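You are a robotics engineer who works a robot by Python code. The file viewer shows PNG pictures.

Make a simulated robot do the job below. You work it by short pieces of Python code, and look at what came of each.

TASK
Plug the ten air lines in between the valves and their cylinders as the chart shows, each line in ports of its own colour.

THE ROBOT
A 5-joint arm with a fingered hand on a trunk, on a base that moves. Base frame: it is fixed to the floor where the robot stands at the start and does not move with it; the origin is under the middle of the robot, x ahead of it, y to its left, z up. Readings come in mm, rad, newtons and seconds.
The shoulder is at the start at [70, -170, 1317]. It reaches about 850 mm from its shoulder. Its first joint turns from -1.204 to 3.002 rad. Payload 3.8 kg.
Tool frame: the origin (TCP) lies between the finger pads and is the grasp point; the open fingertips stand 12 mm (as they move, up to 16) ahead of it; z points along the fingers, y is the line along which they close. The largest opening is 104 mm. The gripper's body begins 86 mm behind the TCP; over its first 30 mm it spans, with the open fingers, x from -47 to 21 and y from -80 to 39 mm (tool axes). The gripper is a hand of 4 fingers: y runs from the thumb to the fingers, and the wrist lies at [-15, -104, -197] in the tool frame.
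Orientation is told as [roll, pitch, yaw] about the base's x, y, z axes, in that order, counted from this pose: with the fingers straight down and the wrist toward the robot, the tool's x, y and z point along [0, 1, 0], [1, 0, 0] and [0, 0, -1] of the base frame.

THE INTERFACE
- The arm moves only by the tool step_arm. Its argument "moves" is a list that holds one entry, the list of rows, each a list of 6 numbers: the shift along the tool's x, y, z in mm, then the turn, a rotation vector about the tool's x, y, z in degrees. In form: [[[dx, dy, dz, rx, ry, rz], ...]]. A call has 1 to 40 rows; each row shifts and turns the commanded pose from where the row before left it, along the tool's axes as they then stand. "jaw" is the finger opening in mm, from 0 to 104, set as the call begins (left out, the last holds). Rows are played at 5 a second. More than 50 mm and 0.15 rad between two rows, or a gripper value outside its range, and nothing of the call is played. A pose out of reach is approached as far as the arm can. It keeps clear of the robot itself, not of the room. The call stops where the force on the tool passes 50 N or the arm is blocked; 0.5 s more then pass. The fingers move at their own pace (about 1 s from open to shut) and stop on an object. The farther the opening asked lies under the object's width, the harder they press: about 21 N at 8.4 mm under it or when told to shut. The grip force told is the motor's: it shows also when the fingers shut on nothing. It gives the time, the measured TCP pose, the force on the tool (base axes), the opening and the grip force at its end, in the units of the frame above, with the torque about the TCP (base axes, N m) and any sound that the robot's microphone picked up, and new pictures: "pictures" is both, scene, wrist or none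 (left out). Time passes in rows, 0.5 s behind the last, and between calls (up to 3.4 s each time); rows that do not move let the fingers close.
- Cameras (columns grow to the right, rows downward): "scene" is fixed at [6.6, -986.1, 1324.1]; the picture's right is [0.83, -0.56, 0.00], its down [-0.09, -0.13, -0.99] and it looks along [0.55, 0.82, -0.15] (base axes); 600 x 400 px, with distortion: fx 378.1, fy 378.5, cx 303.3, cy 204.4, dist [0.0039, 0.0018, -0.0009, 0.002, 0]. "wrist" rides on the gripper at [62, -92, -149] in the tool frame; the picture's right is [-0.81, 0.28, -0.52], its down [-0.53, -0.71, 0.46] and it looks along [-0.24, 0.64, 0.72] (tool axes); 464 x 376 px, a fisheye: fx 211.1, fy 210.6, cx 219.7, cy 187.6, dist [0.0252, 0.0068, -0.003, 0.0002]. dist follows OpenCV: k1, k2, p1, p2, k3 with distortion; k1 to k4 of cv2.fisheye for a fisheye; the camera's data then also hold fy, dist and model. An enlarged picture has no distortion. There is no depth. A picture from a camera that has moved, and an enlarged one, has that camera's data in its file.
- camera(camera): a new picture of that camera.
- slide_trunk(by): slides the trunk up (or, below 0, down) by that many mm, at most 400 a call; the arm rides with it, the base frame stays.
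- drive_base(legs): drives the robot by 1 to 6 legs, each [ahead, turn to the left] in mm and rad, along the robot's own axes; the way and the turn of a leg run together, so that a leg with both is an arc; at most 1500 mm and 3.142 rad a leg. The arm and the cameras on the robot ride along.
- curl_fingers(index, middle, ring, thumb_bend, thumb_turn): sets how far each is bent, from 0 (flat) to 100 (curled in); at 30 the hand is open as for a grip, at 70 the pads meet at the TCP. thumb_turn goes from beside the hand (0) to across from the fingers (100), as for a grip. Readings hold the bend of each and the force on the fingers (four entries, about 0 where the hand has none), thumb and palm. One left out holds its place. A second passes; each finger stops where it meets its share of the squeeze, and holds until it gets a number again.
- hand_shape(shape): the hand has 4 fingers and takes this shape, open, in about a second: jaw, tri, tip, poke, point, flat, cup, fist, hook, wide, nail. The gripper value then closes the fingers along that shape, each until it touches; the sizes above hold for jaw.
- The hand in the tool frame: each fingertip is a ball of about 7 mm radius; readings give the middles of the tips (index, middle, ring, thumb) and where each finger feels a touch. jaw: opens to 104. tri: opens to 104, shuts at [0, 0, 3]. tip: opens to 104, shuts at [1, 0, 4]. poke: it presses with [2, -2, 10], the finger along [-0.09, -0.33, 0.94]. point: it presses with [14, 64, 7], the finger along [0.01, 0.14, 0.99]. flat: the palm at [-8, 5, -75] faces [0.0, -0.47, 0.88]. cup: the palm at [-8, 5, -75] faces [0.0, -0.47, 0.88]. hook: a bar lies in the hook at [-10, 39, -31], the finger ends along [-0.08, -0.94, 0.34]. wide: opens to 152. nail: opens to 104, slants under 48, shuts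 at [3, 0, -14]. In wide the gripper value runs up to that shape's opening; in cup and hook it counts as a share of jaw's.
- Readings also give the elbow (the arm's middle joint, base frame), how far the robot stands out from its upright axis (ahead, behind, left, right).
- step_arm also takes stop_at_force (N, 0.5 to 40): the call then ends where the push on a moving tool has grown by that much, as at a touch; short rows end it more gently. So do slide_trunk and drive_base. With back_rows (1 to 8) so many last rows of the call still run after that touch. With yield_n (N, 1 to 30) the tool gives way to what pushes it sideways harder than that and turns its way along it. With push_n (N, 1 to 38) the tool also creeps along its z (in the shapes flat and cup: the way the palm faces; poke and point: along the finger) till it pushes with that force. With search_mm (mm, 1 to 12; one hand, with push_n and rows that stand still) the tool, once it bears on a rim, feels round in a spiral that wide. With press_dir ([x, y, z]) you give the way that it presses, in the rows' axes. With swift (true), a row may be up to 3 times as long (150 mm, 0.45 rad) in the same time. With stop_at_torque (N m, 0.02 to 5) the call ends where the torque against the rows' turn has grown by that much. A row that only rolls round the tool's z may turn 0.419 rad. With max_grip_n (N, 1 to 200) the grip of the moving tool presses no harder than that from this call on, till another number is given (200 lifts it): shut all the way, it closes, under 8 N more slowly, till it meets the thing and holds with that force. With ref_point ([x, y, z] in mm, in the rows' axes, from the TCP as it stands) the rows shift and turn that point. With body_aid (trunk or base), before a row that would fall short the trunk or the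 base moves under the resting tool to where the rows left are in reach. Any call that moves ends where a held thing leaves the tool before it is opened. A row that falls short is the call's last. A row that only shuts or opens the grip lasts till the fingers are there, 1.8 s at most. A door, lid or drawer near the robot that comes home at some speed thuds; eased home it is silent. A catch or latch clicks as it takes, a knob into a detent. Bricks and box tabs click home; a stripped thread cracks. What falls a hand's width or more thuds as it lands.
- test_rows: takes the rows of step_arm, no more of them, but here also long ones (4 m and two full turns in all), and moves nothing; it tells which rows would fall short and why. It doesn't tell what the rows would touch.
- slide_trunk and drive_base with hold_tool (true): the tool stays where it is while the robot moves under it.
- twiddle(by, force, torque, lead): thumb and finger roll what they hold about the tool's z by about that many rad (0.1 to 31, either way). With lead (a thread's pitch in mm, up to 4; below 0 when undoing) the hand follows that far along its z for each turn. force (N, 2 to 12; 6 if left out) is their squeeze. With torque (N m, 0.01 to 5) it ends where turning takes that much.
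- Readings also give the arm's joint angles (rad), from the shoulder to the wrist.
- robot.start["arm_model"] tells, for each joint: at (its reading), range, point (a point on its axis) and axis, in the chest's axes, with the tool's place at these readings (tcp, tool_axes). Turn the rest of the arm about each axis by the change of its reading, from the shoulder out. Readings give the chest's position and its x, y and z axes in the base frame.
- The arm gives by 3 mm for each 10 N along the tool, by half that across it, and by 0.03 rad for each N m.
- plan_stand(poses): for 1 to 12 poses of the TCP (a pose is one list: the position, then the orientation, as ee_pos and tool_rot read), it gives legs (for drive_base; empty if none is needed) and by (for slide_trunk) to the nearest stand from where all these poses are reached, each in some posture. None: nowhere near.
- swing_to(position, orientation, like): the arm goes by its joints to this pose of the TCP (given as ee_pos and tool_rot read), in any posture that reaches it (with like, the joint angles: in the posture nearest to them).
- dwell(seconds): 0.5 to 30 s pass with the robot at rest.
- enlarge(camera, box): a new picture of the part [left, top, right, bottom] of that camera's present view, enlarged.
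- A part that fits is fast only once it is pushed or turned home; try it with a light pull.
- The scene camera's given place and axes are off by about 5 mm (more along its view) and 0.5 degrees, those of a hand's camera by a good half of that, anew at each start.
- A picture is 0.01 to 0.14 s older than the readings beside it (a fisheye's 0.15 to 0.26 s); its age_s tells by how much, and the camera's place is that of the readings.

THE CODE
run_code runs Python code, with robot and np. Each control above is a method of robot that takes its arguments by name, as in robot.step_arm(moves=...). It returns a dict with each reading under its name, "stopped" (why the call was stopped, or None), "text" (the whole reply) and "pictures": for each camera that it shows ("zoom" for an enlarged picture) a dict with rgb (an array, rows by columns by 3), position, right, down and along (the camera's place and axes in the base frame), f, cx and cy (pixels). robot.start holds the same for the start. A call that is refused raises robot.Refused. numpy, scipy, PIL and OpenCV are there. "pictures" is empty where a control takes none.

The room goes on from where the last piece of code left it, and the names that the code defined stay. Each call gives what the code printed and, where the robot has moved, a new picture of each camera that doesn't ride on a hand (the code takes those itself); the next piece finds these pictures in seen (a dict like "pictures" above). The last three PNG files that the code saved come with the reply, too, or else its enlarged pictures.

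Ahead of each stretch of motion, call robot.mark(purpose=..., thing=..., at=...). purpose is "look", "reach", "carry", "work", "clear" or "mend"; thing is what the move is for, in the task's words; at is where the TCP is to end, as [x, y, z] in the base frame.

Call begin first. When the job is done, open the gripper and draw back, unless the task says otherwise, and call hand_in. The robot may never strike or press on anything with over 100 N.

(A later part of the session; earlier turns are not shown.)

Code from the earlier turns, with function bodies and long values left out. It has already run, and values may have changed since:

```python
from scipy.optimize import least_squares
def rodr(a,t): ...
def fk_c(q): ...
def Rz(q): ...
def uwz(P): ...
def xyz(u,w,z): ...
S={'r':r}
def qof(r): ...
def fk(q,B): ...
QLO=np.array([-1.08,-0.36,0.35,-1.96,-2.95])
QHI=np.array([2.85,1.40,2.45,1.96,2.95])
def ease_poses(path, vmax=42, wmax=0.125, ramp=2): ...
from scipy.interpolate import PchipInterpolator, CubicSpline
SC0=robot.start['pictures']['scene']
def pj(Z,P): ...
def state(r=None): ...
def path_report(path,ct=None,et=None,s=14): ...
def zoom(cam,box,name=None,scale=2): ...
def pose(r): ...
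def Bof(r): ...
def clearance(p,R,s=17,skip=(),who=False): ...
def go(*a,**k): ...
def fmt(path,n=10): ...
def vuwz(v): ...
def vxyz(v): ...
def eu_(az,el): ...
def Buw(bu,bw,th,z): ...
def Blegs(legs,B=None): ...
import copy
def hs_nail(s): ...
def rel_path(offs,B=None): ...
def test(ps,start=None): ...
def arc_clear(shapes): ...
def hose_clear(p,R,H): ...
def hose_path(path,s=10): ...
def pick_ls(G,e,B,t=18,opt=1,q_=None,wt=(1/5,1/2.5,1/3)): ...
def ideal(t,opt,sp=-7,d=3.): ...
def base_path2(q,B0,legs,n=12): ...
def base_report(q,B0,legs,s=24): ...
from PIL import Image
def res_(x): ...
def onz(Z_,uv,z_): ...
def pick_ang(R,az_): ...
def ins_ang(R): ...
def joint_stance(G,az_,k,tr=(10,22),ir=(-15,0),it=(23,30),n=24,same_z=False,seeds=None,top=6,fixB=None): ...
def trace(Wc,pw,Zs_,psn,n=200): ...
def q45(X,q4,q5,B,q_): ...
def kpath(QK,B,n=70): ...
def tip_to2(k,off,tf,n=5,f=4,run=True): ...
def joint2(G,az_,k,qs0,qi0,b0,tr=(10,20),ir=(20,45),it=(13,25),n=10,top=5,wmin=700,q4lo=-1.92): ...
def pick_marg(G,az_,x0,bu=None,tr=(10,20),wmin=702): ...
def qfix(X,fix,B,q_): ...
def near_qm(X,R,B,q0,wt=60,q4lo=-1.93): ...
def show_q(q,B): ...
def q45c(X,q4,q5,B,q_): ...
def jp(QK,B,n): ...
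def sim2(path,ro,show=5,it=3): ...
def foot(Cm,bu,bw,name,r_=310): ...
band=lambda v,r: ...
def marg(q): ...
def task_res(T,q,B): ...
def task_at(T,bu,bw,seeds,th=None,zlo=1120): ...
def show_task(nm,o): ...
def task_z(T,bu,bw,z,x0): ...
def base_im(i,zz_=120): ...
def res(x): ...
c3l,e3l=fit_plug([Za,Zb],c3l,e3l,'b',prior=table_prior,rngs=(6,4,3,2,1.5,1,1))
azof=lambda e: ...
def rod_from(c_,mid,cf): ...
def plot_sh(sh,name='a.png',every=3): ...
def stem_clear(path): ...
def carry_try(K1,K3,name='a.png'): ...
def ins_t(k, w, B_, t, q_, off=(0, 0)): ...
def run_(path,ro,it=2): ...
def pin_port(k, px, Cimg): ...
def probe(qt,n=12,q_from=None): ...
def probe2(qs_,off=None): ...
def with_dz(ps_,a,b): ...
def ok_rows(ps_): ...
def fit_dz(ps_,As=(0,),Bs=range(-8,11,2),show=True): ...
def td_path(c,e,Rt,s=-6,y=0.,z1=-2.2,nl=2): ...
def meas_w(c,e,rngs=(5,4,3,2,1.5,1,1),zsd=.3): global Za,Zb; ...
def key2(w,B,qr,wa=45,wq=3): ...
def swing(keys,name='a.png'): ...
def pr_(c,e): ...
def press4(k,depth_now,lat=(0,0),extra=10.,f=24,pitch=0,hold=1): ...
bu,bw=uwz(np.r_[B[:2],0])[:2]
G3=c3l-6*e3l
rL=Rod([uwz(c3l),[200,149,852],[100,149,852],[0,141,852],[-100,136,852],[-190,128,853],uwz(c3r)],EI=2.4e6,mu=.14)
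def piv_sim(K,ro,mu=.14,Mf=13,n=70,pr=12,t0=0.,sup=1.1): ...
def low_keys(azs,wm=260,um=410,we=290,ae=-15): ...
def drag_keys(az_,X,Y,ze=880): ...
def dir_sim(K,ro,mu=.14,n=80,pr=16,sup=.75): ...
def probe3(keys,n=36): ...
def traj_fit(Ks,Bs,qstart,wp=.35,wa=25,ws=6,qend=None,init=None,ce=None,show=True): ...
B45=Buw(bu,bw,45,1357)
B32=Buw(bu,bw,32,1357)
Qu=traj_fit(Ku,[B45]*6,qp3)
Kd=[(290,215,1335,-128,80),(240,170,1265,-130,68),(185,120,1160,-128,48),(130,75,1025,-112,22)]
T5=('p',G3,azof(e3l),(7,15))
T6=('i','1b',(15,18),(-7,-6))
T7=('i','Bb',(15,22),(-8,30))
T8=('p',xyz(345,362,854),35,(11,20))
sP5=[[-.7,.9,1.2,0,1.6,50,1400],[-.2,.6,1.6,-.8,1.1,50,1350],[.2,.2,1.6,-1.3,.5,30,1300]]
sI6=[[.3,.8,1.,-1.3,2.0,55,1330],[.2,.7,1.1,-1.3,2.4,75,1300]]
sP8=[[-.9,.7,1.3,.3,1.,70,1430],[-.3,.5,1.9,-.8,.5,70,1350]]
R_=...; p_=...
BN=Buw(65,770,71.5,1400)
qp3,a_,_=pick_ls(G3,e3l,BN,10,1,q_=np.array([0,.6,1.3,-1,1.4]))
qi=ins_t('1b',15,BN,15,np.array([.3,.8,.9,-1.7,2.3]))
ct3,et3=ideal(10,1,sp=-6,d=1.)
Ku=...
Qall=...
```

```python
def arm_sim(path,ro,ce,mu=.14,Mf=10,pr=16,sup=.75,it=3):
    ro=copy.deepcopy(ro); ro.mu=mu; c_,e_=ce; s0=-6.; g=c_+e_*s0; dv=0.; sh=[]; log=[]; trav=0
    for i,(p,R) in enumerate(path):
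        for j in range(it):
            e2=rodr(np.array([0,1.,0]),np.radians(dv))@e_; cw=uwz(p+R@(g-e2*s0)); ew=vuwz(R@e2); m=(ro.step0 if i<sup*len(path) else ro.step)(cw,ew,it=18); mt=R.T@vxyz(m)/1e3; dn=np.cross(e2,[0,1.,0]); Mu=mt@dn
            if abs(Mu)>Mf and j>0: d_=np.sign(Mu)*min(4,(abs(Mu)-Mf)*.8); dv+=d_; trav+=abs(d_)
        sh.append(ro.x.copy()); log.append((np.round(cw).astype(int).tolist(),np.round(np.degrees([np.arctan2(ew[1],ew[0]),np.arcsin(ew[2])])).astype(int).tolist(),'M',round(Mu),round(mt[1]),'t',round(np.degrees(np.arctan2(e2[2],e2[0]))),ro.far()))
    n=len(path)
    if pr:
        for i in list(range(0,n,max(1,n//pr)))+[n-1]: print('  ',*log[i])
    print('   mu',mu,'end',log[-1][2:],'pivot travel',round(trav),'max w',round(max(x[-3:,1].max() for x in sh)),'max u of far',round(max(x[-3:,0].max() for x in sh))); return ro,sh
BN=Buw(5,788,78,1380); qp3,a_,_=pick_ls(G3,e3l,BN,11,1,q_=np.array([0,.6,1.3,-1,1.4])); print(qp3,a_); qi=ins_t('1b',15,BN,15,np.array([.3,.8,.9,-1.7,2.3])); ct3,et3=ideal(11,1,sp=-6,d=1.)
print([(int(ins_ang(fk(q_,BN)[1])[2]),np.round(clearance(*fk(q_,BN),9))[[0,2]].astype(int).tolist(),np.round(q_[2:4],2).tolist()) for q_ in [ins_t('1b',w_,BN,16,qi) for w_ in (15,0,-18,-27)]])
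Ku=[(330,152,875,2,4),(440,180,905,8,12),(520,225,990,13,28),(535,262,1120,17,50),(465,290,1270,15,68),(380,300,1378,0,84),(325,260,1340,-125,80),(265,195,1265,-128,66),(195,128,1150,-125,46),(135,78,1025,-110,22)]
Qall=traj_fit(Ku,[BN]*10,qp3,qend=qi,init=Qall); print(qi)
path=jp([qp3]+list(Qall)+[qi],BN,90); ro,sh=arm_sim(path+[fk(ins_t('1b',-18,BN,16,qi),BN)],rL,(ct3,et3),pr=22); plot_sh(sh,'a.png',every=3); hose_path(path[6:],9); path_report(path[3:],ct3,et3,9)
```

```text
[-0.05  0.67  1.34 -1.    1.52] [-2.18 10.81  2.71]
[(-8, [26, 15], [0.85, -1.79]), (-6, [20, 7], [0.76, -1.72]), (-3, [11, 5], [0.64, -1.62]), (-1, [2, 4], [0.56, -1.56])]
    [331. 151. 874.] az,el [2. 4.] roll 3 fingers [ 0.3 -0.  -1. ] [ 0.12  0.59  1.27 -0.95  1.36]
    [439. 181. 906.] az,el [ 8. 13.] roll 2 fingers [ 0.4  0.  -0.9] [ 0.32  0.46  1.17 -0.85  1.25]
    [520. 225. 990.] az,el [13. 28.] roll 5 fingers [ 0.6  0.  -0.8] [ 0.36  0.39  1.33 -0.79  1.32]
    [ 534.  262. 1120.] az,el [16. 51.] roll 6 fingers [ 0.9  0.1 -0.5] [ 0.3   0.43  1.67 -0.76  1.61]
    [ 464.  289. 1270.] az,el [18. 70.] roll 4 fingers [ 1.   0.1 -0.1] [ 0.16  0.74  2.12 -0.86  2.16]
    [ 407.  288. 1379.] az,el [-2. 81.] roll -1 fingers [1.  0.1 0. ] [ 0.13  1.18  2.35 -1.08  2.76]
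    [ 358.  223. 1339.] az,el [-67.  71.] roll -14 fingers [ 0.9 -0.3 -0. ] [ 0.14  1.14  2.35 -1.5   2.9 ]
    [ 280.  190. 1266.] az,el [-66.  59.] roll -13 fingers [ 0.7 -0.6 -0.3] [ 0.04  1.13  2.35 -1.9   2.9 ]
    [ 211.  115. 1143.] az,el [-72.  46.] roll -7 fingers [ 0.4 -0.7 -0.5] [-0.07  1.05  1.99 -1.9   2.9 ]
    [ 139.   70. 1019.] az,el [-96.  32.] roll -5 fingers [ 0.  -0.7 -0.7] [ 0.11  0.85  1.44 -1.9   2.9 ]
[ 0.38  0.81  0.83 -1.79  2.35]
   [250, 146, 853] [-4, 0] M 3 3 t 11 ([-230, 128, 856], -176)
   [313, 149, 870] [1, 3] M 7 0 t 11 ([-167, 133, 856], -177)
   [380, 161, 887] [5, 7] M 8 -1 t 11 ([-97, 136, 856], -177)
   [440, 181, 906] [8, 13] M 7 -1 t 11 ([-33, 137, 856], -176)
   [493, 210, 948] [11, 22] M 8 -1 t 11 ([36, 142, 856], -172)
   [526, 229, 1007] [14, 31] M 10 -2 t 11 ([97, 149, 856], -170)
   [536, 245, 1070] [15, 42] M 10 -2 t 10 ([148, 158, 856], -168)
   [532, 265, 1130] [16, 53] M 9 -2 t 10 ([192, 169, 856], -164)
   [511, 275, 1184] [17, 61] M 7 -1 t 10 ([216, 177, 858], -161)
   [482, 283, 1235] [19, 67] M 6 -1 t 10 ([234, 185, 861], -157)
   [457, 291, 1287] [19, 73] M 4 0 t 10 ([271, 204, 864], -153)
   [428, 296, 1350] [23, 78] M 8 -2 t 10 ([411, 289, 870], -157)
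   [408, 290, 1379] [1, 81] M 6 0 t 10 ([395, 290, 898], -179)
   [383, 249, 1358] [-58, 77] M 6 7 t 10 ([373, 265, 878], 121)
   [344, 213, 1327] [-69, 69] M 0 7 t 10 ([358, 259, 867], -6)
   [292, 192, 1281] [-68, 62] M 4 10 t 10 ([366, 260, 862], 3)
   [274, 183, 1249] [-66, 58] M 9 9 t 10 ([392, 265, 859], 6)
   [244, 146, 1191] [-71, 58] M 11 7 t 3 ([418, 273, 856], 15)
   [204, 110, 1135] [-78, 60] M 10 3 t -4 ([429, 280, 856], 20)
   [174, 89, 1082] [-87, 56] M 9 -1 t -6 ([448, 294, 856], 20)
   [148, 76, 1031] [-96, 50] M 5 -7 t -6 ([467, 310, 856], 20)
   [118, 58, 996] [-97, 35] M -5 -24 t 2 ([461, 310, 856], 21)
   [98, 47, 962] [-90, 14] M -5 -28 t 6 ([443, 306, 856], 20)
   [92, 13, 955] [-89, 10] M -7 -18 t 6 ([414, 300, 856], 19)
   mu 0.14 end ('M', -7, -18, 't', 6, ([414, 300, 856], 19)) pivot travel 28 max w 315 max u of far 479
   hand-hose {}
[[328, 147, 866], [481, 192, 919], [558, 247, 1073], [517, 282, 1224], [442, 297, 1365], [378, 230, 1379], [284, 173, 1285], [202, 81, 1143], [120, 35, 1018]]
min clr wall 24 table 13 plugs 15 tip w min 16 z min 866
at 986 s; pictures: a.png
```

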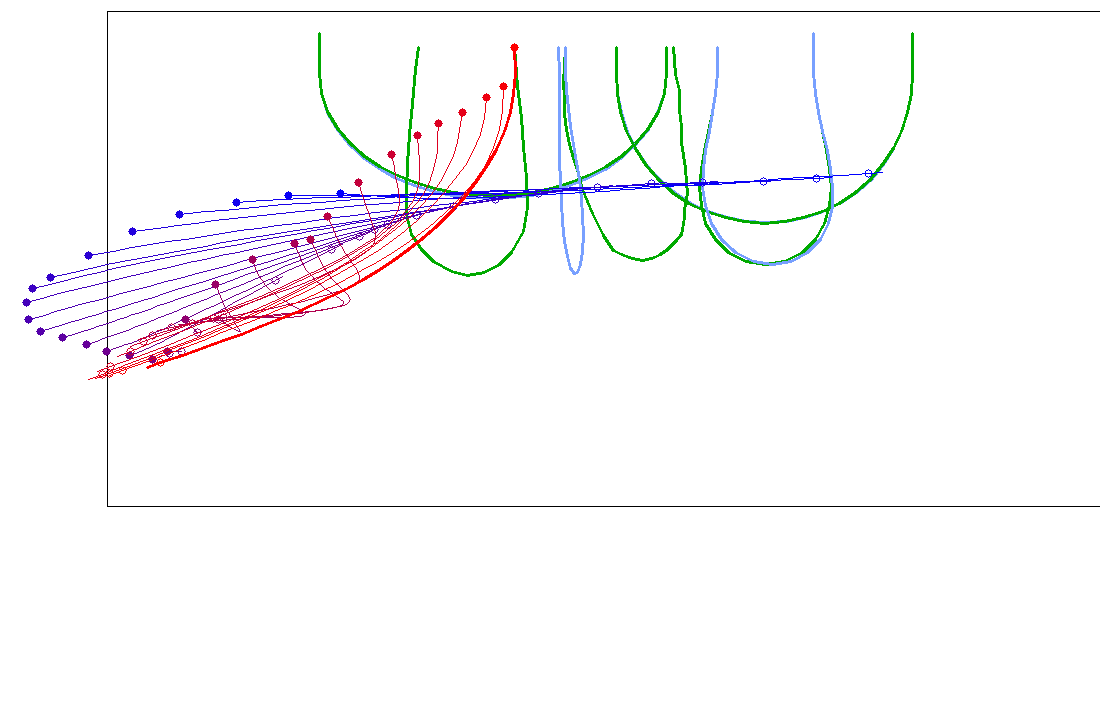

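```python
def try_keys(Ku,BN,name='a.png',init=None,mus=(.08,.25),pr=22,wp=.5):
    global qp3,qi
    qp3,a_,_=pick_ls(G3,e3l,BN,11,1,q_=np.array([0,.6,1.3,-1,1.4])); qi=ins_t('1b',15,BN,15,np.array([.3,.8,.9,-1.7,2.3])); n=len(Ku)
    if init is None or len(init)!=n: init=PchipInterpolator(np.linspace(0,1,len(Qall)),Qall)(np.linspace(0,1,n))
    Q=traj_fit(Ku,[BN]*n,qp3,qend=qi,init=init,wp=wp); path=jp([qp3]+list(Q)+[qi],BN,90); pe=[fk(ins_t('1b',w_,BN,16,qi),BN) for w_ in (0,-18)]
    ro,sh=arm_sim(path+pe,rL,(ct3,et3),pr=pr); plot_sh(sh,name,every=3); hose_path(path[6:],9); path_report(path[3:],ct3,et3,9)
    for mu_ in mus: arm_sim(path+pe,rL,(ct3,et3),mu=mu_,pr=0)
    return Q,sh
Ku=[(330,152,875,2,4),(440,180,905,8,12),(520,225,990,13,28),(535,262,1120,17,50),(465,300,1270,15,68),(365,315,1378,0,86),(340,255,1352,-90,80),(320,170,1290,-100,70),(275,100,1215,-108,58),(195,72,1115,-115,42),(132,68,1012,-108,20)]
Q2,sh=try_keys(Ku,BN)
```

```text
[330. 152. 875.] az,el [2. 4.] roll 3 fingers [ 0.3 -0.  -1. ] [ 0.12  0.59  1.27 -0.95  1.36]
    [440. 180. 905.] az,el [ 8. 13.] roll 2 fingers [ 0.4  0.  -0.9] [ 0.32  0.46  1.17 -0.85  1.25]
    [520. 225. 990.] az,el [13. 28.] roll 5 fingers [ 0.6  0.  -0.8] [ 0.36  0.39  1.33 -0.79  1.32]
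    [ 535.  262. 1120.] az,el [16. 51.] roll 6 fingers [ 0.9  0.1 -0.5] [ 0.3   0.43  1.66 -0.75  1.61]
    [ 464.  299. 1270.] az,el [21. 72.] roll 4 fingers [ 1.   0.2 -0.1] [ 0.13  0.75  2.12 -0.79  2.2 ]
    [ 408.  299. 1378.] az,el [ 3. 80.] roll -1 fingers [1.  0.1 0. ] [ 0.06  1.31  2.35 -0.98  2.9 ]
    [ 366.  230. 1351.] az,el [-50.  74.] roll -9 fingers [ 1.  -0.3 -0. ] [ 0.1   1.22  2.35 -1.4   2.9 ]
    [ 321.  170. 1291.] az,el [-79.  61.] roll -20 fingers [ 0.8 -0.6 -0.2] [ 0.17  1.06  2.23 -1.73  2.9 ]
    [ 275.  100. 1216.] az,el [-91.  50.] roll -22 fingers [ 0.5 -0.7 -0.4] [ 0.22  0.98  1.94 -1.86  2.9 ]
    [ 198.   68. 1114.] az,el [-91.  41.] roll -12 fingers [ 0.3 -0.8 -0.6] [ 0.12  0.95  1.69 -1.9   2.9 ]
    [ 134.   64. 1009.] az,el [-99.  30.] roll -4 fingers [-0.  -0.7 -0.8] [ 0.17  0.83  1.33 -1.9   2.89]
   [250, 146, 853] [-4, 0] M 3 3 t 11 ([-230, 128, 856], -176)
   [314, 150, 870] [1, 3] M 7 0 t 11 ([-165, 133, 856], -177)
   [382, 161, 888] [5, 7] M 8 -1 t 11 ([-95, 136, 856], -177)
   [442, 182, 906] [8, 13] M 7 -1 t 11 ([-30, 137, 856], -176)
   [496, 211, 951] [11, 22] M 9 -1 t 11 ([40, 142, 856], -172)
   [528, 230, 1012] [14, 32] M 10 -2 t 11 ([101, 150, 856], -170)
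   [537, 247, 1077] [16, 44] M 10 -2 t 10 ([154, 159, 856], -167)
   [531, 267, 1136] [17, 54] M 8 -2 t 10 ([196, 170, 856], -163)
   [508, 280, 1191] [18, 63] M 6 -1 t 10 ([221, 179, 858], -160)
   [479, 292, 1242] [21, 70] M 4 -1 t 10 ([243, 189, 861], -156)
   [453, 301, 1290] [21, 76] M 3 0 t 10 ([278, 209, 864], -150)
   [425, 305, 1349] [16, 80] M 6 0 t 10 ([405, 297, 869], -144)
   [409, 301, 1379] [4, 81] M 6 1 t 10 ([396, 300, 898], -176)
   [387, 256, 1365] [-31, 78] M 7 4 t 10 ([372, 265, 884], 149)
   [354, 216, 1339] [-62, 72] M 2 4 t 10 ([352, 251, 868], -15)
   [324, 175, 1297] [-79, 63] M -1 13 t 10 ([353, 250, 864], 8)
   [300, 134, 1256] [-87, 56] M 9 14 t 10 ([420, 282, 860], 29)
   [270, 96, 1209] [-100, 56] M 11 12 t 2 ([430, 289, 857], 38)
   [228, 80, 1151] [-102, 59] M 11 7 t -6 ([435, 293, 856], 36)
   [188, 66, 1101] [-101, 58] M 7 -3 t -9 ([450, 305, 856], 35)
   [157, 66, 1040] [-101, 52] M 3 -13 t -9 ([471, 320, 856], 31)
   [116, 60, 994] [-100, 35] M -10 -23 t 2 ([466, 318, 856], 25)
   [96, 47, 962] [-91, 15] M -6 -26 t 6 ([437, 309, 856], 20)
   [92, 13, 955] [-89, 10] M -6 -16 t 6 ([405, 307, 856], 19)
   mu 0.14 end ('M', -6, -16, 't', 6, ([405, 307, 856], 19)) pivot travel 34 max w 330 max u of far 488
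   hand-hose {}
[[329, 148, 867], [483, 193, 920], [559, 248, 1080], [514, 287, 1232], [437, 305, 1366], [384, 239, 1389], [309, 129, 1294], [217, 52, 1157], [121, 36, 1017]]
min clr wall 24 table 13 plugs 15 tip w min 16 z min 867
   mu 0.08 end ('M', -5, -11, 't', 5, ([374, 342, 856], 25)) pivot travel 31 max w 348 max u of far 487
   mu 0.25 end ('M', -5, -19, 't', 8, ([425, 275, 856], 13)) pivot travel 4 max w 304 max u of far 462
at 986 s; pictures: a.png
```

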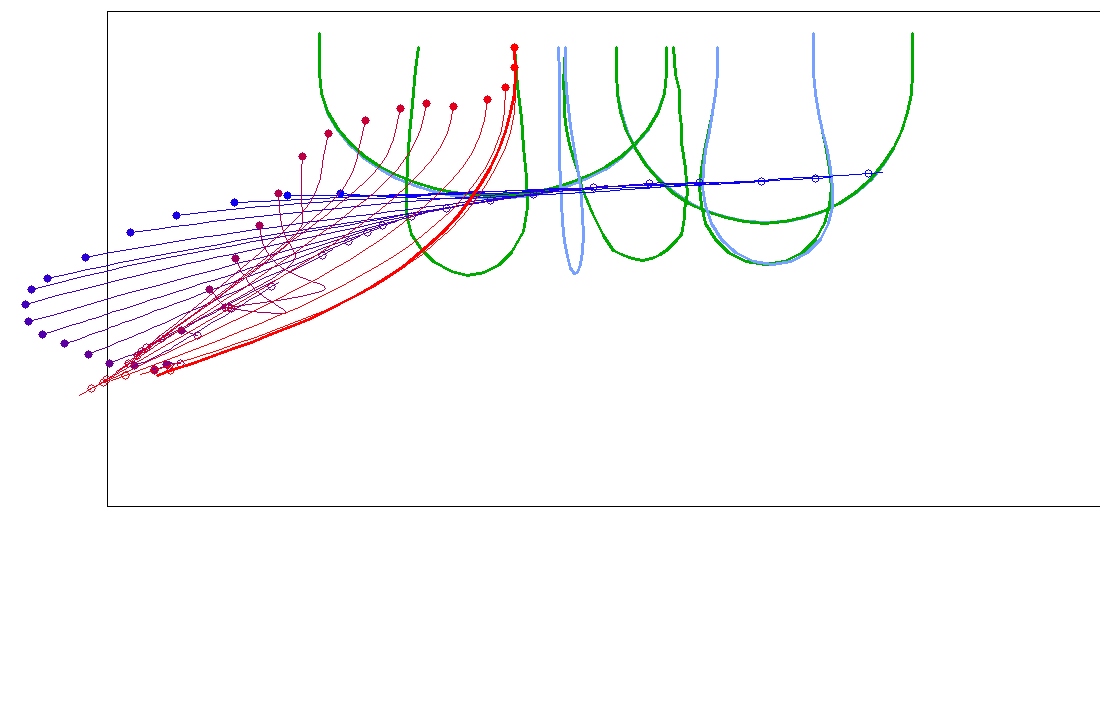

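```python
Ku=[(330,152,875,2,4),(440,180,905,8,12),(520,222,990,13,28),(535,255,1120,17,50),(470,285,1275,15,68),(400,280,1385,0,86),(335,215,1378,-100,80),(308,150,1350,-105,74),(280,90,1312,-108,68),(225,58,1240,-115,58),(165,58,1130,-118,44),(126,64,1012,-108,20)]
Q3,sh=try_keys(Ku,BN)
```

```text
[330. 152. 875.] az,el [2. 4.] roll 3 fingers [ 0.3 -0.  -1. ] [ 0.12  0.59  1.27 -0.95  1.36]
    [440. 180. 905.] az,el [ 8. 13.] roll 2 fingers [ 0.4  0.  -0.9] [ 0.32  0.46  1.17 -0.85  1.25]
    [520. 222. 990.] az,el [13. 28.] roll 5 fingers [ 0.6  0.  -0.8] [ 0.37  0.4   1.32 -0.78  1.32]
    [ 535.  255. 1120.] az,el [15. 50.] roll 6 fingers [ 0.9  0.1 -0.5] [ 0.31  0.44  1.65 -0.77  1.6 ]
    [ 470.  285. 1275.] az,el [16. 69.] roll 4 fingers [ 1.   0.1 -0.2] [ 0.21  0.71  2.11 -0.92  2.1 ]
    [ 405.  278. 1385.] az,el [-15.  81.] roll -2 fingers [ 1. -0.  0.] [ 0.22  1.07  2.35 -1.19  2.65]
    [ 341.  207. 1379.] az,el [-77.  74.] roll -13 fingers [ 0.9 -0.4  0. ] [ 0.23  1.18  2.35 -1.6   2.9 ]
    [ 308.  150. 1351.] az,el [-85.  67.] roll -16 fingers [ 0.8 -0.6 -0.1] [ 0.25  1.16  2.22 -1.75  2.9 ]
    [ 280.   90. 1313.] az,el [-92.  61.] roll -19 fingers [ 0.6 -0.8 -0.2] [ 0.28  1.12  2.01 -1.8   2.9 ]
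    [ 227.   56. 1240.] az,el [-92.  53.] roll -15 fingers [ 0.4 -0.8 -0.4] [ 0.21  1.1   1.84 -1.9   2.9 ]
    [ 169.   51. 1127.] az,el [-87.  44.] roll -6 fingers [ 0.2 -0.8 -0.6] [ 0.06  1.03  1.68 -1.9   2.9 ]
    [ 127.   61. 1009.] az,el [-99.  30.] roll -3 fingers [-0.  -0.7 -0.8] [ 0.17  0.84  1.31 -1.9   2.87]
   [250, 146, 853] [-4, 0] M 3 3 t 11 ([-230, 128, 856], -176)
   [315, 150, 870] [1, 3] M 7 0 t 11 ([-165, 133, 856], -177)
   [383, 162, 888] [5, 7] M 8 -1 t 11 ([-94, 136, 856], -177)
   [443, 182, 907] [8, 13] M 7 -1 t 11 ([-29, 137, 856], -176)
   [498, 210, 954] [11, 23] M 9 -2 t 11 ([43, 142, 856], -172)
   [528, 227, 1014] [14, 32] M 10 -2 t 11 ([101, 149, 856], -170)
   [536, 243, 1078] [15, 44] M 10 -2 t 10 ([154, 158, 856], -168)
   [531, 261, 1142] [16, 54] M 9 -2 t 10 ([199, 169, 856], -164)
   [508, 272, 1198] [17, 62] M 7 -1 t 10 ([223, 177, 858], -161)
   [481, 281, 1251] [18, 67] M 6 -1 t 10 ([247, 188, 862], -157)
   [455, 288, 1309] [16, 74] M 5 0 t 10 ([301, 216, 866], -152)
   [424, 292, 1366] [11, 80] M 7 -1 t 10 ([410, 289, 885], -169)
   [398, 267, 1386] [-31, 82] M 5 3 t 10 ([387, 274, 906], 148)
   [357, 220, 1383] [-75, 76] M 5 8 t 10 ([351, 240, 903], 105)
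   [323, 180, 1365] [-83, 71] M 8 11 t 10 ([320, 207, 887], 96)
   [297, 122, 1336] [-91, 65] M 3 6 t 10 ([304, 184, 868], -40)
   [266, 77, 1295] [-94, 60] M 9 14 t 10 ([327, 202, 863], 41)
   [226, 57, 1240] [-101, 62] M 11 10 t 1 ([357, 233, 859], 43)
   [193, 53, 1172] [-95, 63] M 10 -1 t -5 ([399, 268, 856], 38)
   [162, 52, 1113] [-92, 58] M 7 -2 t -5 ([429, 287, 856], 36)
   [143, 59, 1044] [-98, 50] M 2 -12 t -5 ([461, 306, 856], 27)
   [117, 58, 999] [-100, 37] M -10 -19 t 1 ([464, 309, 856], 20)
   [97, 47, 963] [-91, 16] M -10 -26 t 5 ([444, 304, 856], 19)
   [92, 13, 955] [-89, 11] M -7 -16 t 5 ([408, 302, 856], 17)
   mu 0.14 end ('M', -7, -16, 't', 5, ([408, 302, 856], 17)) pivot travel 25 max w 315 max u of far 480
   hand-hose {}
[[329, 148, 867], [485, 193, 922], [558, 244, 1082], [515, 279, 1239], [438, 294, 1384], [349, 203, 1410], [275, 70, 1334], [186, 31, 1176], [120, 33, 1021]]
min clr wall 24 table 13 plugs 15 tip w min 16 z min 867
   mu 0.08 end ('M', -7, -11, 't', 5, ([371, 346, 856], 26)) pivot travel 23 max w 352 max u of far 465
   mu 0.25 end ('M', -3, 8, 't', 8, ([324, 118, 900], -50)) pivot travel 7 max w 289 max u of far 414
at 986 s; pictures: a.png
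```

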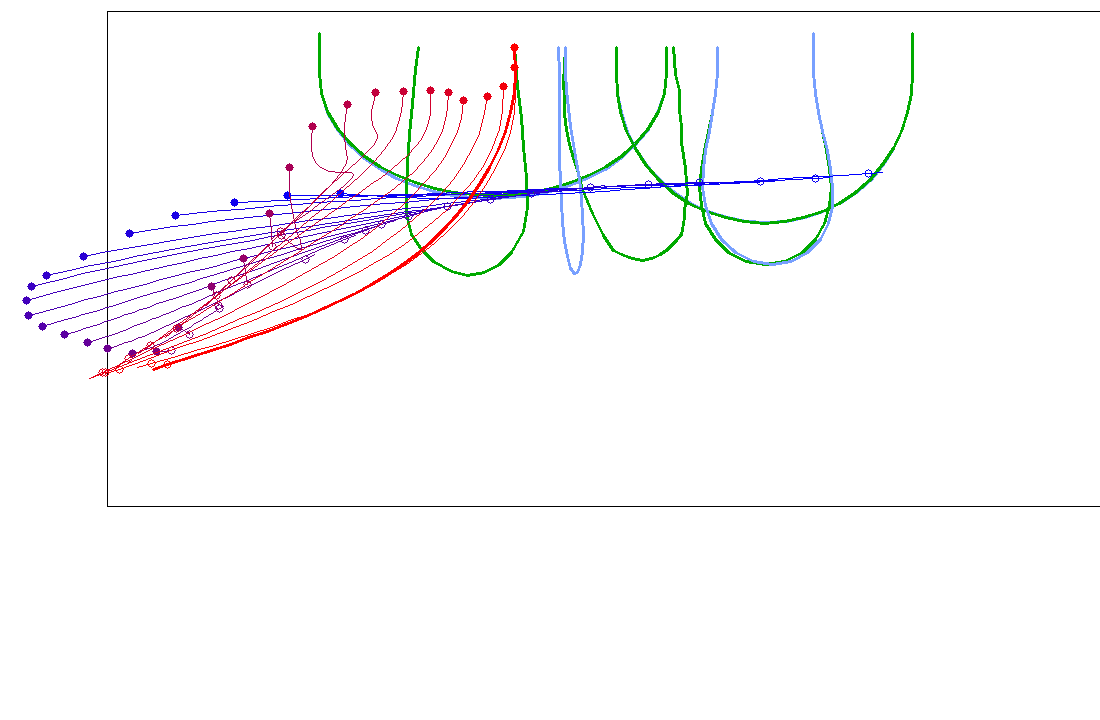

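```python
BN=Buw(65,770,71.5,1400)
Ku=[(330,153,875,3,4),(430,205,900,15,10),(495,330,960,32,22),(545,450,1050,40,36),(600,500,1140,32,48),(650,400,1165,12,52),(645,250,1175,-12,53),(565,105,1190,-42,55),(430,48,1208,-72,58),(300,48,1212,-98,58),(190,54,1180,-118,52),(132,60,1090,-118,38),(110,60,1000,-104,18)]
n=len(Ku); init=np.array([[.1,.5,1.3,-.9,1.3],[.2,.3,1.3,-.9,1.1],[.2,.1,1.6,-.9,.9],[.2,0,1.8,-.8,.8],[.3,0,1.9,-.8,1],[.5,.1,1.5,-.6,1.3],[.6,.3,1.1,-.5,1.7],[.6,.6,1,-.6,2.2],[.4,.9,1.3,-1.1,2.7],[.3,1,1.7,-1.6,2.9],[.2,1,1.8,-1.9,2.9],[.1,1,1.6,-1.9,2.9],[.2,.8,1.3,-1.9,2.7]])
Q4,sh=try_keys(Ku,BN,init=init,wp=.4); arc_clear(sh[:32])
```

```text
[330. 153. 875.] az,el [4. 4.] roll 2 fingers [ 0.3 -0.  -1. ] [ 0.04  0.53  1.36 -0.89  1.28]
    [429. 206. 901.] az,el [16. 11.] roll 4 fingers [ 0.4  0.  -0.9] [ 0.14  0.39  1.39 -0.81  1.09]
    [495. 330. 960.] az,el [30. 19.] roll 9 fingers [ 0.5  0.1 -0.8] [ 0.06  0.18  1.69 -0.82  0.9 ]
    [ 545.  447. 1050.] az,el [32. 29.] roll 2 fingers [ 0.6  0.3 -0.8] [ 0.12 -0.1   1.94 -1.11  0.79]
    [ 581.  436. 1137.] az,el [24. 29.] roll -7 fingers [ 0.5  0.4 -0.8] [ 0.41 -0.1   1.93 -1.52  0.93]
    [ 650.  400. 1166.] az,el [ 9. 47.] roll -8 fingers [ 0.8  0.3 -0.5] [ 0.48 -0.09  1.72 -1.16  1.25]
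    [ 645.  250. 1175.] az,el [-12.  53.] roll -11 fingers [ 0.9  0.1 -0.4] [ 0.59  0.15  1.48 -0.97  1.61]
    [ 564.  106. 1190.] az,el [-43.  56.] roll -18 fingers [ 0.9 -0.2 -0.3] [ 0.6   0.42  1.4  -0.94  2.01]
    [ 430.   48. 1208.] az,el [-72.  56.] roll -24 fingers [ 0.9 -0.4 -0.2] [ 0.38  0.7   1.65 -1.13  2.5 ]
    [ 300.   47. 1213.] az,el [-91.  52.] roll -24 fingers [ 0.6 -0.7 -0.3] [ 0.17  0.95  1.89 -1.55  2.9 ]
    [ 194.   48. 1179.] az,el [-88.  47.] roll -10 fingers [ 0.3 -0.8 -0.5] [ 0.05  1.03  1.88 -1.9   2.9 ]
    [ 136.   52. 1085.] az,el [-91.  38.] roll -4 fingers [ 0.1 -0.8 -0.7] [-0.03  0.95  1.69 -1.9   2.9 ]
    [110.  58. 998.] az,el [-98.  23.] roll 0 fingers [-0.1 -0.6 -0.8] [ 0.13  0.8   1.34 -1.9   2.77]
   [250, 146, 853] [-3, 0] M 2 2 t 11 ([-230, 128, 856], -176)
   [328, 152, 874] [3, 4] M 7 -1 t 11 ([-151, 133, 856], -178)
   [408, 185, 898] [13, 10] M 8 -3 t 11 ([-65, 133, 856], -176)
   [449, 242, 904] [20, 12] M 7 -2 t 11 ([-12, 134, 856], -170)
   [484, 312, 944] [28, 17] M 10 -3 t 11 ([51, 145, 856], -162)
   [523, 380, 1001] [33, 29] M 11 -3 t 7 ([135, 174, 856], -154)
   [545, 441, 1050] [34, 38] M 10 -1 t 3 ([202, 211, 856], -146)
   [559, 444, 1083] [27, 42] M 11 2 t -4 ([231, 232, 856], -145)
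   [591, 430, 1150] [17, 53] M 10 4 t -11 ([292, 272, 856], -149)
   [646, 401, 1166] [-1, 67] M 3 4 t -11 ([352, 300, 856], -157)
   [662, 343, 1173] [-20, 71] M 1 5 t -11 ([367, 303, 856], -168)
   [644, 253, 1176] [-34, 73] M 4 4 t -11 ([368, 301, 856], 173)
   [611, 182, 1174] [-55, 72] M 5 6 t -11 ([366, 301, 856], 159)
   [568, 114, 1187] [-78, 71] M 0 6 t -11 ([364, 301, 856], 142)
   [508, 67, 1204] [-99, 69] M -2 7 t -11 ([363, 297, 858], 128)
   [440, 51, 1207] [-111, 66] M 0 10 t -11 ([361, 296, 857], 116)
   [378, 47, 1219] [-123, 64] M 1 11 t -11 ([358, 296, 858], 103)
   [310, 50, 1217] [-128, 64] M 3 11 t -11 ([355, 297, 858], 87)
   [228, 46, 1193] [-112, 67] M 6 5 t -11 ([350, 299, 857], 63)
   [183, 51, 1162] [-99, 66] M 8 5 t -11 ([358, 310, 856], 58)
   [133, 53, 1082] [-95, 60] M 3 -12 t -11 ([393, 339, 856], 49)
   [116, 59, 1012] [-98, 44] M -11 -17 t -7 ([422, 358, 856], 33)
   [97, 50, 965] [-92, 19] M -10 -18 t 1 ([409, 354, 856], 26)
   [92, 13, 955] [-89, 14] M -10 -12 t 2 ([373, 348, 856], 28)
   mu 0.14 end ('M', -10, -12, 't', 2, ([373, 348, 856], 28)) pivot travel 36 max w 365 max u of far 433
   hand-hose {}
[[340, 148, 871], [485, 271, 918], [565, 445, 1057], [630, 432, 1173], [672, 271, 1200], [570, 86, 1219], [399, 28, 1240], [211, 26, 1210], [115, 30, 1041]]
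min clr wall 25 table 16 plugs 15 tip w min 16 z min 871
   mu 0.08 end ('M', -10, -10, 't', 2, ([357, 362, 856], 31)) pivot travel 38 max w 369 max u of far 433
   mu 0.25 end ('M', -6, -22, 't', 7, ([397, 337, 856], 31)) pivot travel 47 max w 364 max u of far 424
   arcs 4bAb:80@18 4gAg:21@18 3bDb:78@8 3gDg:30@9 5gCg:27@8 5bCb:68@8 2gSg:55@15 1gBg:15@22 2bSb:75@15
at 986 s; pictures: a.png
```

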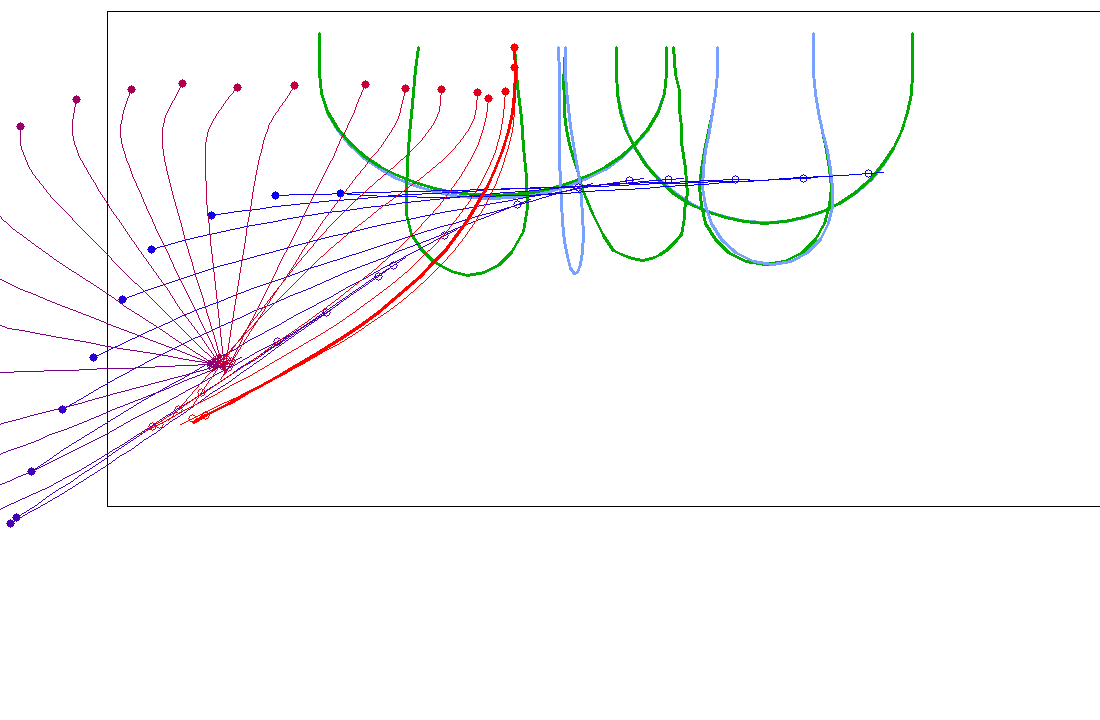

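```python
BN=Buw(30,780,75.5,1395)
Ku=[(330,153,875,3,4),(425,205,900,12,12),(485,320,965,22,28),(535,415,1060,26,45),(590,435,1140,18,55),(630,340,1168,0,56),(615,215,1178,-20,55),(535,100,1190,-48,55),(410,48,1205,-76,56),(285,48,1210,-100,56),(180,54,1175,-118,52),(128,60,1085,-118,38),(108,60,1000,-104,18)]
Q5,sh=try_keys(Ku,BN,init=Q4,wp=.4); arc_clear(sh[:32])
print([(int(ins_ang(fk(q_,BN)[1])[2]),np.round(clearance(*fk(q_,BN),9))[[0,2]].astype(int).tolist(),np.round(q_[2:4],2).tolist()) for q_ in [ins_t('1b',w_,BN,16,qi) for w_ in (15,0,-18,-27)]], pick_ls(G3,e3l,BN,12,1,q_=qp3)[:2])
```

```text
[330. 153. 875.] az,el [3. 4.] roll 2 fingers [ 0.3 -0.  -1. ] [ 0.08  0.56  1.3  -0.9   1.33]
    [424. 206. 901.] az,el [12. 13.] roll 3 fingers [ 0.4  0.  -0.9] [ 0.17  0.43  1.32 -0.82  1.22]
    [485. 320. 965.] az,el [22. 27.] roll 5 fingers [ 0.6  0.1 -0.8] [ 0.09  0.28  1.63 -0.78  1.19]
    [ 535.  415. 1060.] az,el [25. 45.] roll 4 fingers [ 0.8  0.3 -0.6] [ 0.09  0.07  1.86 -0.79  1.2 ]
    [ 590.  435. 1140.] az,el [18. 56.] roll -1 fingers [ 0.9  0.3 -0.4] [ 0.25 -0.03  1.85 -0.87  1.3 ]
    [ 630.  340. 1168.] az,el [ 1. 56.] roll -6 fingers [ 0.9  0.2 -0.4] [ 0.48  0.12  1.62 -0.91  1.54]
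    [ 615.  215. 1178.] az,el [-21.  55.] roll -12 fingers [ 0.9  0.  -0.4] [ 0.61  0.3   1.41 -0.92  1.79]
    [ 534.  101. 1190.] az,el [-49.  55.] roll -20 fingers [ 0.9 -0.2 -0.3] [ 0.59  0.52  1.38 -0.97  2.14]
    [ 410.   48. 1205.] az,el [-75.  53.] roll -25 fingers [ 0.8 -0.5 -0.3] [ 0.4   0.77  1.6  -1.21  2.58]
    [ 285.   47. 1210.] az,el [-92.  51.] roll -23 fingers [ 0.6 -0.7 -0.3] [ 0.21  0.97  1.81 -1.64  2.9 ]
    [ 185.   47. 1173.] az,el [-86.  47.] roll -7 fingers [ 0.2 -0.8 -0.5] [ 0.06  1.06  1.79 -1.9   2.9 ]
    [ 133.   50. 1080.] az,el [-90.  38.] roll -3 fingers [ 0.1 -0.8 -0.7] [ 0.    0.96  1.6  -1.9   2.9 ]
    [109.  57. 998.] az,el [-98.  23.] roll 1 fingers [-0.1 -0.6 -0.8] [ 0.18  0.81  1.23 -1.9   2.77]
   [250, 146, 853] [-4, 0] M 2 3 t 11 ([-230, 128, 856], -176)
   [321, 150, 872] [2, 4] M 7 0 t 11 ([-158, 133, 856], -177)
   [396, 182, 895] [9, 10] M 7 -2 t 11 ([-79, 135, 856], -176)
   [440, 231, 905] [14, 15] M 5 -1 t 11 ([-24, 137, 856], -170)
   [471, 295, 942] [20, 23] M 6 -1 t 11 ([32, 147, 856], -162)
   [506, 352, 999] [24, 33] M 8 -1 t 11 ([105, 173, 856], -156)
   [531, 404, 1055] [26, 43] M 9 0 t 11 ([175, 208, 856], -150)
   [563, 433, 1092] [21, 50] M 8 2 t 11 ([235, 246, 856], -148)
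   [603, 422, 1159] [15, 58] M 8 2 t 11 ([304, 286, 856], -153)
   [628, 352, 1167] [3, 56] M 9 3 t 11 ([312, 287, 857], -166)
   [632, 280, 1174] [-9, 56] M 10 4 t 11 ([315, 284, 857], -178)
   [612, 209, 1178] [-23, 57] M 10 5 t 9 ([315, 281, 856], 168)
   [573, 148, 1183] [-41, 59] M 10 7 t 6 ([314, 279, 856], 157)
   [524, 91, 1193] [-58, 59] M 9 9 t 6 ([311, 277, 857], 143)
   [464, 59, 1201] [-73, 58] M 10 11 t 6 ([308, 277, 857], 131)
   [404, 47, 1206] [-87, 58] M 10 12 t 3 ([302, 282, 857], 120)
   [343, 47, 1218] [-101, 58] M 10 13 t 2 ([297, 290, 857], 109)
   [278, 47, 1208] [-106, 60] M 11 11 t -2 ([291, 302, 857], 91)
   [201, 47, 1183] [-100, 67] M 10 -1 t -9 ([296, 315, 856], 84)
   [168, 49, 1143] [-93, 66] M 9 -7 t -11 ([316, 341, 856], 75)
   [125, 53, 1067] [-93, 58] M -4 -22 t -11 ([349, 372, 856], 63)
   [112, 58, 1005] [-97, 41] M -11 -15 t -5 ([381, 398, 856], 46)
   [96, 49, 965] [-91, 20] M -10 -15 t 0 ([374, 394, 856], 35)
   [92, 13, 955] [-89, 13] M -10 -11 t 3 ([342, 381, 856], 37)
   mu 0.14 end ('M', -10, -11, 't', 3, ([342, 381, 856], 37)) pivot travel 36 max w 407 max u of far 391
   hand-hose {'2bSb': (12, 3, 77, 76)}
[[335, 147, 869], [476, 254, 920], [547, 403, 1066], [628, 412, 1190], [636, 220, 1203], [521, 65, 1220], [361, 27, 1240], [191, 26, 1199], [111, 30, 1031]]
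min clr wall 24 table 15 plugs 15 tip w min 16 z min 869
   mu 0.08 end ('M', -10, -8, 't', 2, ([303, 410, 856], 45)) pivot travel 22 max w 433 max u of far 357
   mu 0.25 end ('M', -8, -24, 't', 6, ([377, 363, 856], 41)) pivot travel 66 max w 378 max u of far 393
   arcs 4bAb:81@19 4gAg:22@3 3bDb:77@9 3gDg:29@10 5gCg:27@8 5bCb:68@8 2gSg:57@16 1gBg:12@24 2bSb:74@16
[(-8, [26, 15], [0.91, -1.78]), (-6, [20, 7], [0.82, -1.71]), (-4, [11, 5], [0.7, -1.62]), (-2, [2, 5], [0.63, -1.57])] (array([-0.08,  0.64,  1.35, -0.93,  1.5 ]), array([-1.47, 11.89,  1.73]))
at 986 s; pictures: a.png
```

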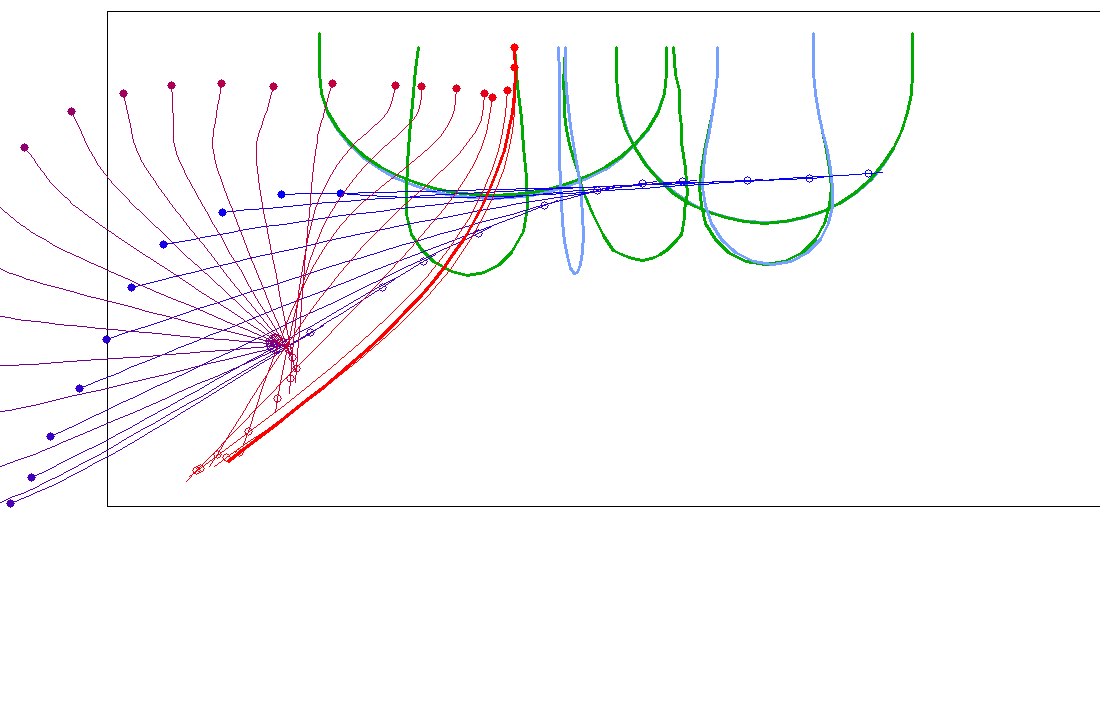

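```python
B=Bof(S['r']); Bt=Buw(30,780,75.5,B[3])
qtr=qfix((330,215,1105),{3:-1.3,4:1.6},Bt,np.array([.2,.6,1.7,-1.3,1.6])); print(qtr, np.round(uwz(fk(qtr,B)[0])))
qs=rel_path([(0,6,9),(3,18,28),(14,40,52)]); path=kpath(qs+[qtr],B); fmt(path); path_report(path[8:],s=10); hose_path(path[8:],10); ps=ease_poses(path,vmax=36,ramp=3); print(len(ps),test(ps))
def res(x): B_=Blegs([(x[0],x[1]),(x[2],x[3])],B); return np.r_[B_[:2]-Bt[:2],(B_[2]-Bt[2])*500,(x[0]+40)*.05]
x=least_squares(res,[-40,1.25,-520,-.4]).x; legs=[(float(x[0]),float(x[1])),(float(x[2]),float(x[3]))]; print(legs); base_report(qtr,B,legs,s=10)
```

```text
[-0.17  0.97  2.17 -1.3   1.6 ] [ 360.  121. 1092.]
    [[52, 16, 1051], [55, 32, 1076], [61, 56, 1100], [90, 51, 1108], [124, 48, 1112], [162, 51, 1114], [201, 59, 1113], [241, 71, 1111], [283, 87, 1108], [325, 107, 1106], [361, 127, 1105]]
min clr wall 28 table 224 plugs 21
   hand-hose {}
14 every row is in reach
fingertips at the last pose, as now bent (base frame): [[711.0, 278.0, 1107.0], [675.0, 263.0, 1139.0], [664.0, 249.0, 1138.0], [690.0, 286.0, 1101.0]]
[(-40.0, 1.419944208924336), (-513.1175243074704, -0.603666288005064)]
   base [[567, 733, 29], [559, 743, 56], [548, 749, 83], [534, 749, 110], [365, 725, 99], [195, 736, 87], [30, 780, 75]] min w 725.0 leg dist 344.0
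    [[361, 127, 1105], [652, 110, 1105], [919, 228, 1105], [1102, 455, 1105], [863, 323, 1105], [602, 242, 1105], [330, 215, 1105], [330, 215, 1105]]
min clr wall 122 table 242 plugs 99
   hand-hose {}
at 986 s; pictures: scene
```

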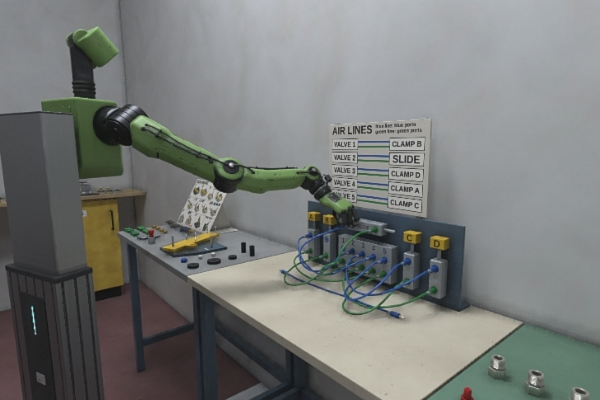

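```python
import inspect
print(len(ps),legs,BN)
state()
```

```text
14 [(-40.0, 1.419944208924336), (-513.1175243074704, -0.603666288005064)] [  89.74 -121.55    1.32 1395.  ]
   tips [4.3, 10.2, -11.4] [2.6, -12.9, -14.7] ff [20.8, 0.0, 0.1, 0.0, 18.1, 0.2] bend [74.0, 100.0, 100.0, 50.0, 100.0] touch [[5.8, 5.6, -8.1], None, None, [1.6, -7.6, -11.5]] T [0.06, 0.13, -0.06]
at 986 s; pictures: none, as the robot has not moved
```

```python
B0=Bof(S['r']); print(B0, uwz(np.r_[B0[:2],0]))
def solve_legs(B0,BN,f1):
    def res(x):
        B=Blegs([(f1,x[0]),(x[1],x[2])],B0); return [B[0]-BN[0],B[1]-BN[1],300*(B[2]-BN[2])]
    x=least_squares(res,[1.4,-500,-.6]).x; return [(f1,x[0]),(x[1],x[2])]
for f1 in (-40,-80,-120,-160):
    lg=solve_legs(B0,BN,f1); print(np.round(lg,3).tolist()); base_report(np.array(qtr),B0,lg)
```

```text
[  78.02  417.59    0.5  1384.17] [567.19 732.77   0.  ]
[[-40.0, 1.42], [-513.118, -0.604]]
   base [[567, 733, 29], [559, 743, 56], [548, 749, 83], [534, 749, 110], [365, 725, 99], [195, 736, 87], [30, 780, 76]] min w 725.0 leg dist 344.0
    [[361, 127, 1105], [652, 110, 1105], [919, 228, 1105], [1102, 455, 1105], [863, 323, 1105], [602, 242, 1105], [330, 215, 1105], [330, 215, 1105]]
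min clr wall 118 table 240 plugs 99
   hand-hose {}
[[-80.0, 1.473], [-480.112, -0.657]]
   base [[567, 733, 29], [551, 754, 57], [528, 765, 85], [501, 764, 113], [344, 735, 101], [185, 740, 88], [30, 780, 76]] min w 733.0 leg dist 354.0
    [[361, 127, 1105], [655, 123, 1105], [917, 258, 1105], [1084, 500, 1105], [856, 350, 1105], [600, 254, 1105], [330, 215, 1105], [330, 215, 1105]]
min clr wall 118 table 240 plugs 99
   hand-hose {}
[[-120.0, 1.526], [-447.101, -0.71]]
   base [[567, 733, 29], [543, 764, 58], [507, 780, 87], [468, 777, 116], [323, 743, 103], [174, 744, 89], [30, 780, 75]] min w 733.0 leg dist 354.0
    [[361, 127, 1105], [658, 135, 1105], [914, 287, 1105], [1064, 544, 1105], [847, 377, 1105], [598, 265, 1105], [330, 215, 1105], [330, 215, 1105]]
min clr wall 118 table 240 plugs 99
   hand-hose {}
[[-160.0, 1.578], [-414.088, -0.762]]
   base [[567, 733, 29], [535, 775, 59], [486, 795, 89], [434, 787, 119], [301, 750, 105], [164, 748, 90], [30, 780, 76]] min w 733.0 leg dist 354.0
    [[361, 127, 1105], [661, 147, 1105], [910, 315, 1105], [1041, 586, 1105], [838, 403, 1105], [596, 276, 1105], [330, 215, 1105], [330, 215, 1105]]
min clr wall 118 table 240 plugs 99
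   hand-hose {}
at 986 s; pictures: none, as the robot has not moved
```

```python
legs=solve_legs(B0,BN,-80)
fmt(ps,7); path_report(ps); hose_path(ps,19)
robot.mark(purpose='clear',thing='blue air line at the SLIDE cylinder',at=ps[-1][0].tolist())
r=go([pose(S['r'])]*2+ps,jaw=19)
print(r['stopped'],qof(r))
```

```text
[[52, 21, 1058], [57, 48, 1092], [113, 49, 1111], [183, 55, 1113], [250, 74, 1110], [315, 102, 1107], [353, 123, 1105], [361, 127, 1105]]
min clr wall 13 table 204 plugs 3
   hand-hose {'2bSb': (9, 6, 21, 0)}
t 991.3 stop: None uwz [ 361.26  124.07 1089.67] F(u,w,z) [-0.25 -0.48 -0.4 ] w 19.0 gf 0.1 q [-0.17  0.96  2.16 -1.29  1.59] zs 1386.4 {}
   err(u,w,z) [ 0.87  2.58 -2.51] deg [0.09 0.23 0.16] 16 rows
None [-0.17  0.96  2.16 -1.29  1.59]
at 991 s; pictures: scene
```

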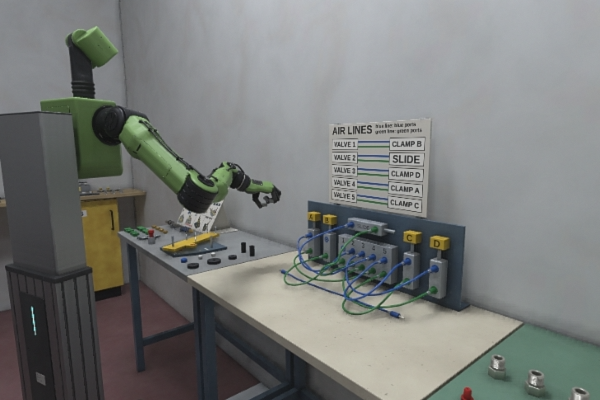

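```python
z=robot.enlarge(camera='scene',box=[100,170,300,300])
```

```text
at 991 s; pictures: 3020_zoom.png
```

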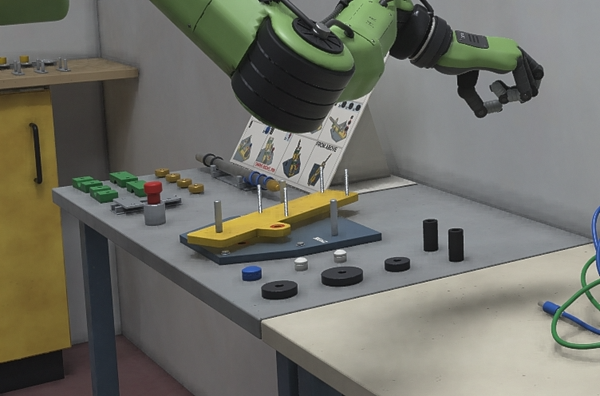

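```python
Z=zoom('scene',[100,170,300,300])
print(Z['rgb'].shape)
sc=Z['rgb'].shape[1]/600
a=onz(Z,(232*sc,160*sc),849); b=onz(Z,(325*sc,192*sc),849); print(a,b, onz(Z,(392*sc,176*sc),849))
Z2=zoom('scene',[150,170,270,250],'card.png',scale=1)
for u_,w_,z_ in [(b[0],b[1]-60,1000),(b[0],b[1]-80,1050),(b[0],b[1]-100,1100)]:
    print(pj(Z,xyz(u_,w_,z_))/sc)
print(SC0.keys())
Image.fromarray(SC0['rgb']).crop((150,170,270,250)).resize((960,640),Image.LANCZOS).save('card0.png')
pb,Bs=base_path2(qof(S['r']),Bof(S['r']),legs)
for B_ in Bs[::2]:
    p,R,pts,_=fk_c(qof(S['r'])); M=Rz(B_[2]); o=np.array([B_[0],B_[1],B_[3]])
    print([np.round(uwz(o+M@x)).astype(int).tolist() for x in list(pts)+[p]])
```

```text
(396, 600, 3)
[1443.26   74.42  849.  ] [1047.78   60.01  849.  ] [1085.18  -98.52  849.  ]
[351.51 106.56]
[360.27  78.52]
[368.99  50.62]
dict_keys(['position', 'right', 'down', 'along', 'f', 'cx', 'cy', 'fy', 'dist', 'model', 'age_s', 'rgb'])
[[502, 632, 1385], [438, 606, 1385], [180, 503, 1188], [381, 304, 1221], [368, 258, 1194], [361, 124, 1090]]
[[522, 631, 1385], [467, 590, 1385], [241, 428, 1188], [484, 283, 1221], [484, 235, 1194], [509, 104, 1090]]
[[542, 635, 1385], [498, 581, 1385], [319, 369, 1188], [590, 288, 1221], [601, 241, 1194], [658, 120, 1090]]
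[[561, 643, 1385], [531, 581, 1385], [409, 331, 1188], [692, 318, 1221], [714, 276, 1194], [798, 172, 1090]]
[[577, 656, 1385], [563, 588, 1385], [506, 316, 1188], [783, 373, 1221], [815, 337, 1194], [922, 257, 1090]]
[[590, 672, 1385], [593, 603, 1385], [603, 325, 1188], [858, 447, 1221], [898, 420, 1194], [1021, 369, 1090]]
[[598, 691, 1385], [618, 625, 1385], [695, 358, 1188], [913, 538, 1221], [958, 521, 1194], [1090, 501, 1090]]
[[511, 662, 1385], [524, 594, 1385], [571, 320, 1188], [808, 476, 1221], [850, 454, 1194], [980, 420, 1090]]
[[422, 643, 1385], [427, 574, 1385], [444, 296, 1188], [696, 425, 1221], [737, 399, 1194], [861, 351, 1090]]
[[331, 633, 1385], [329, 564, 1385], [316, 287, 1188], [580, 387, 1221], [617, 357, 1194], [736, 295, 1090]]
[[240, 634, 1385], [230, 565, 1385], [187, 291, 1188], [461, 362, 1221], [494, 328, 1194], [605, 253, 1090]]
[[149, 644, 1385], [132, 577, 1385], [59, 309, 1188], [339, 350, 1221], [368, 312, 1194], [471, 226, 1090]]
[[60, 665, 1385], [36, 600, 1385], [-66, 342, 1188], [217, 351, 1221], [242, 310, 1194], [334, 214, 1090]]
at 991 s; pictures: card.png, card0.png
```

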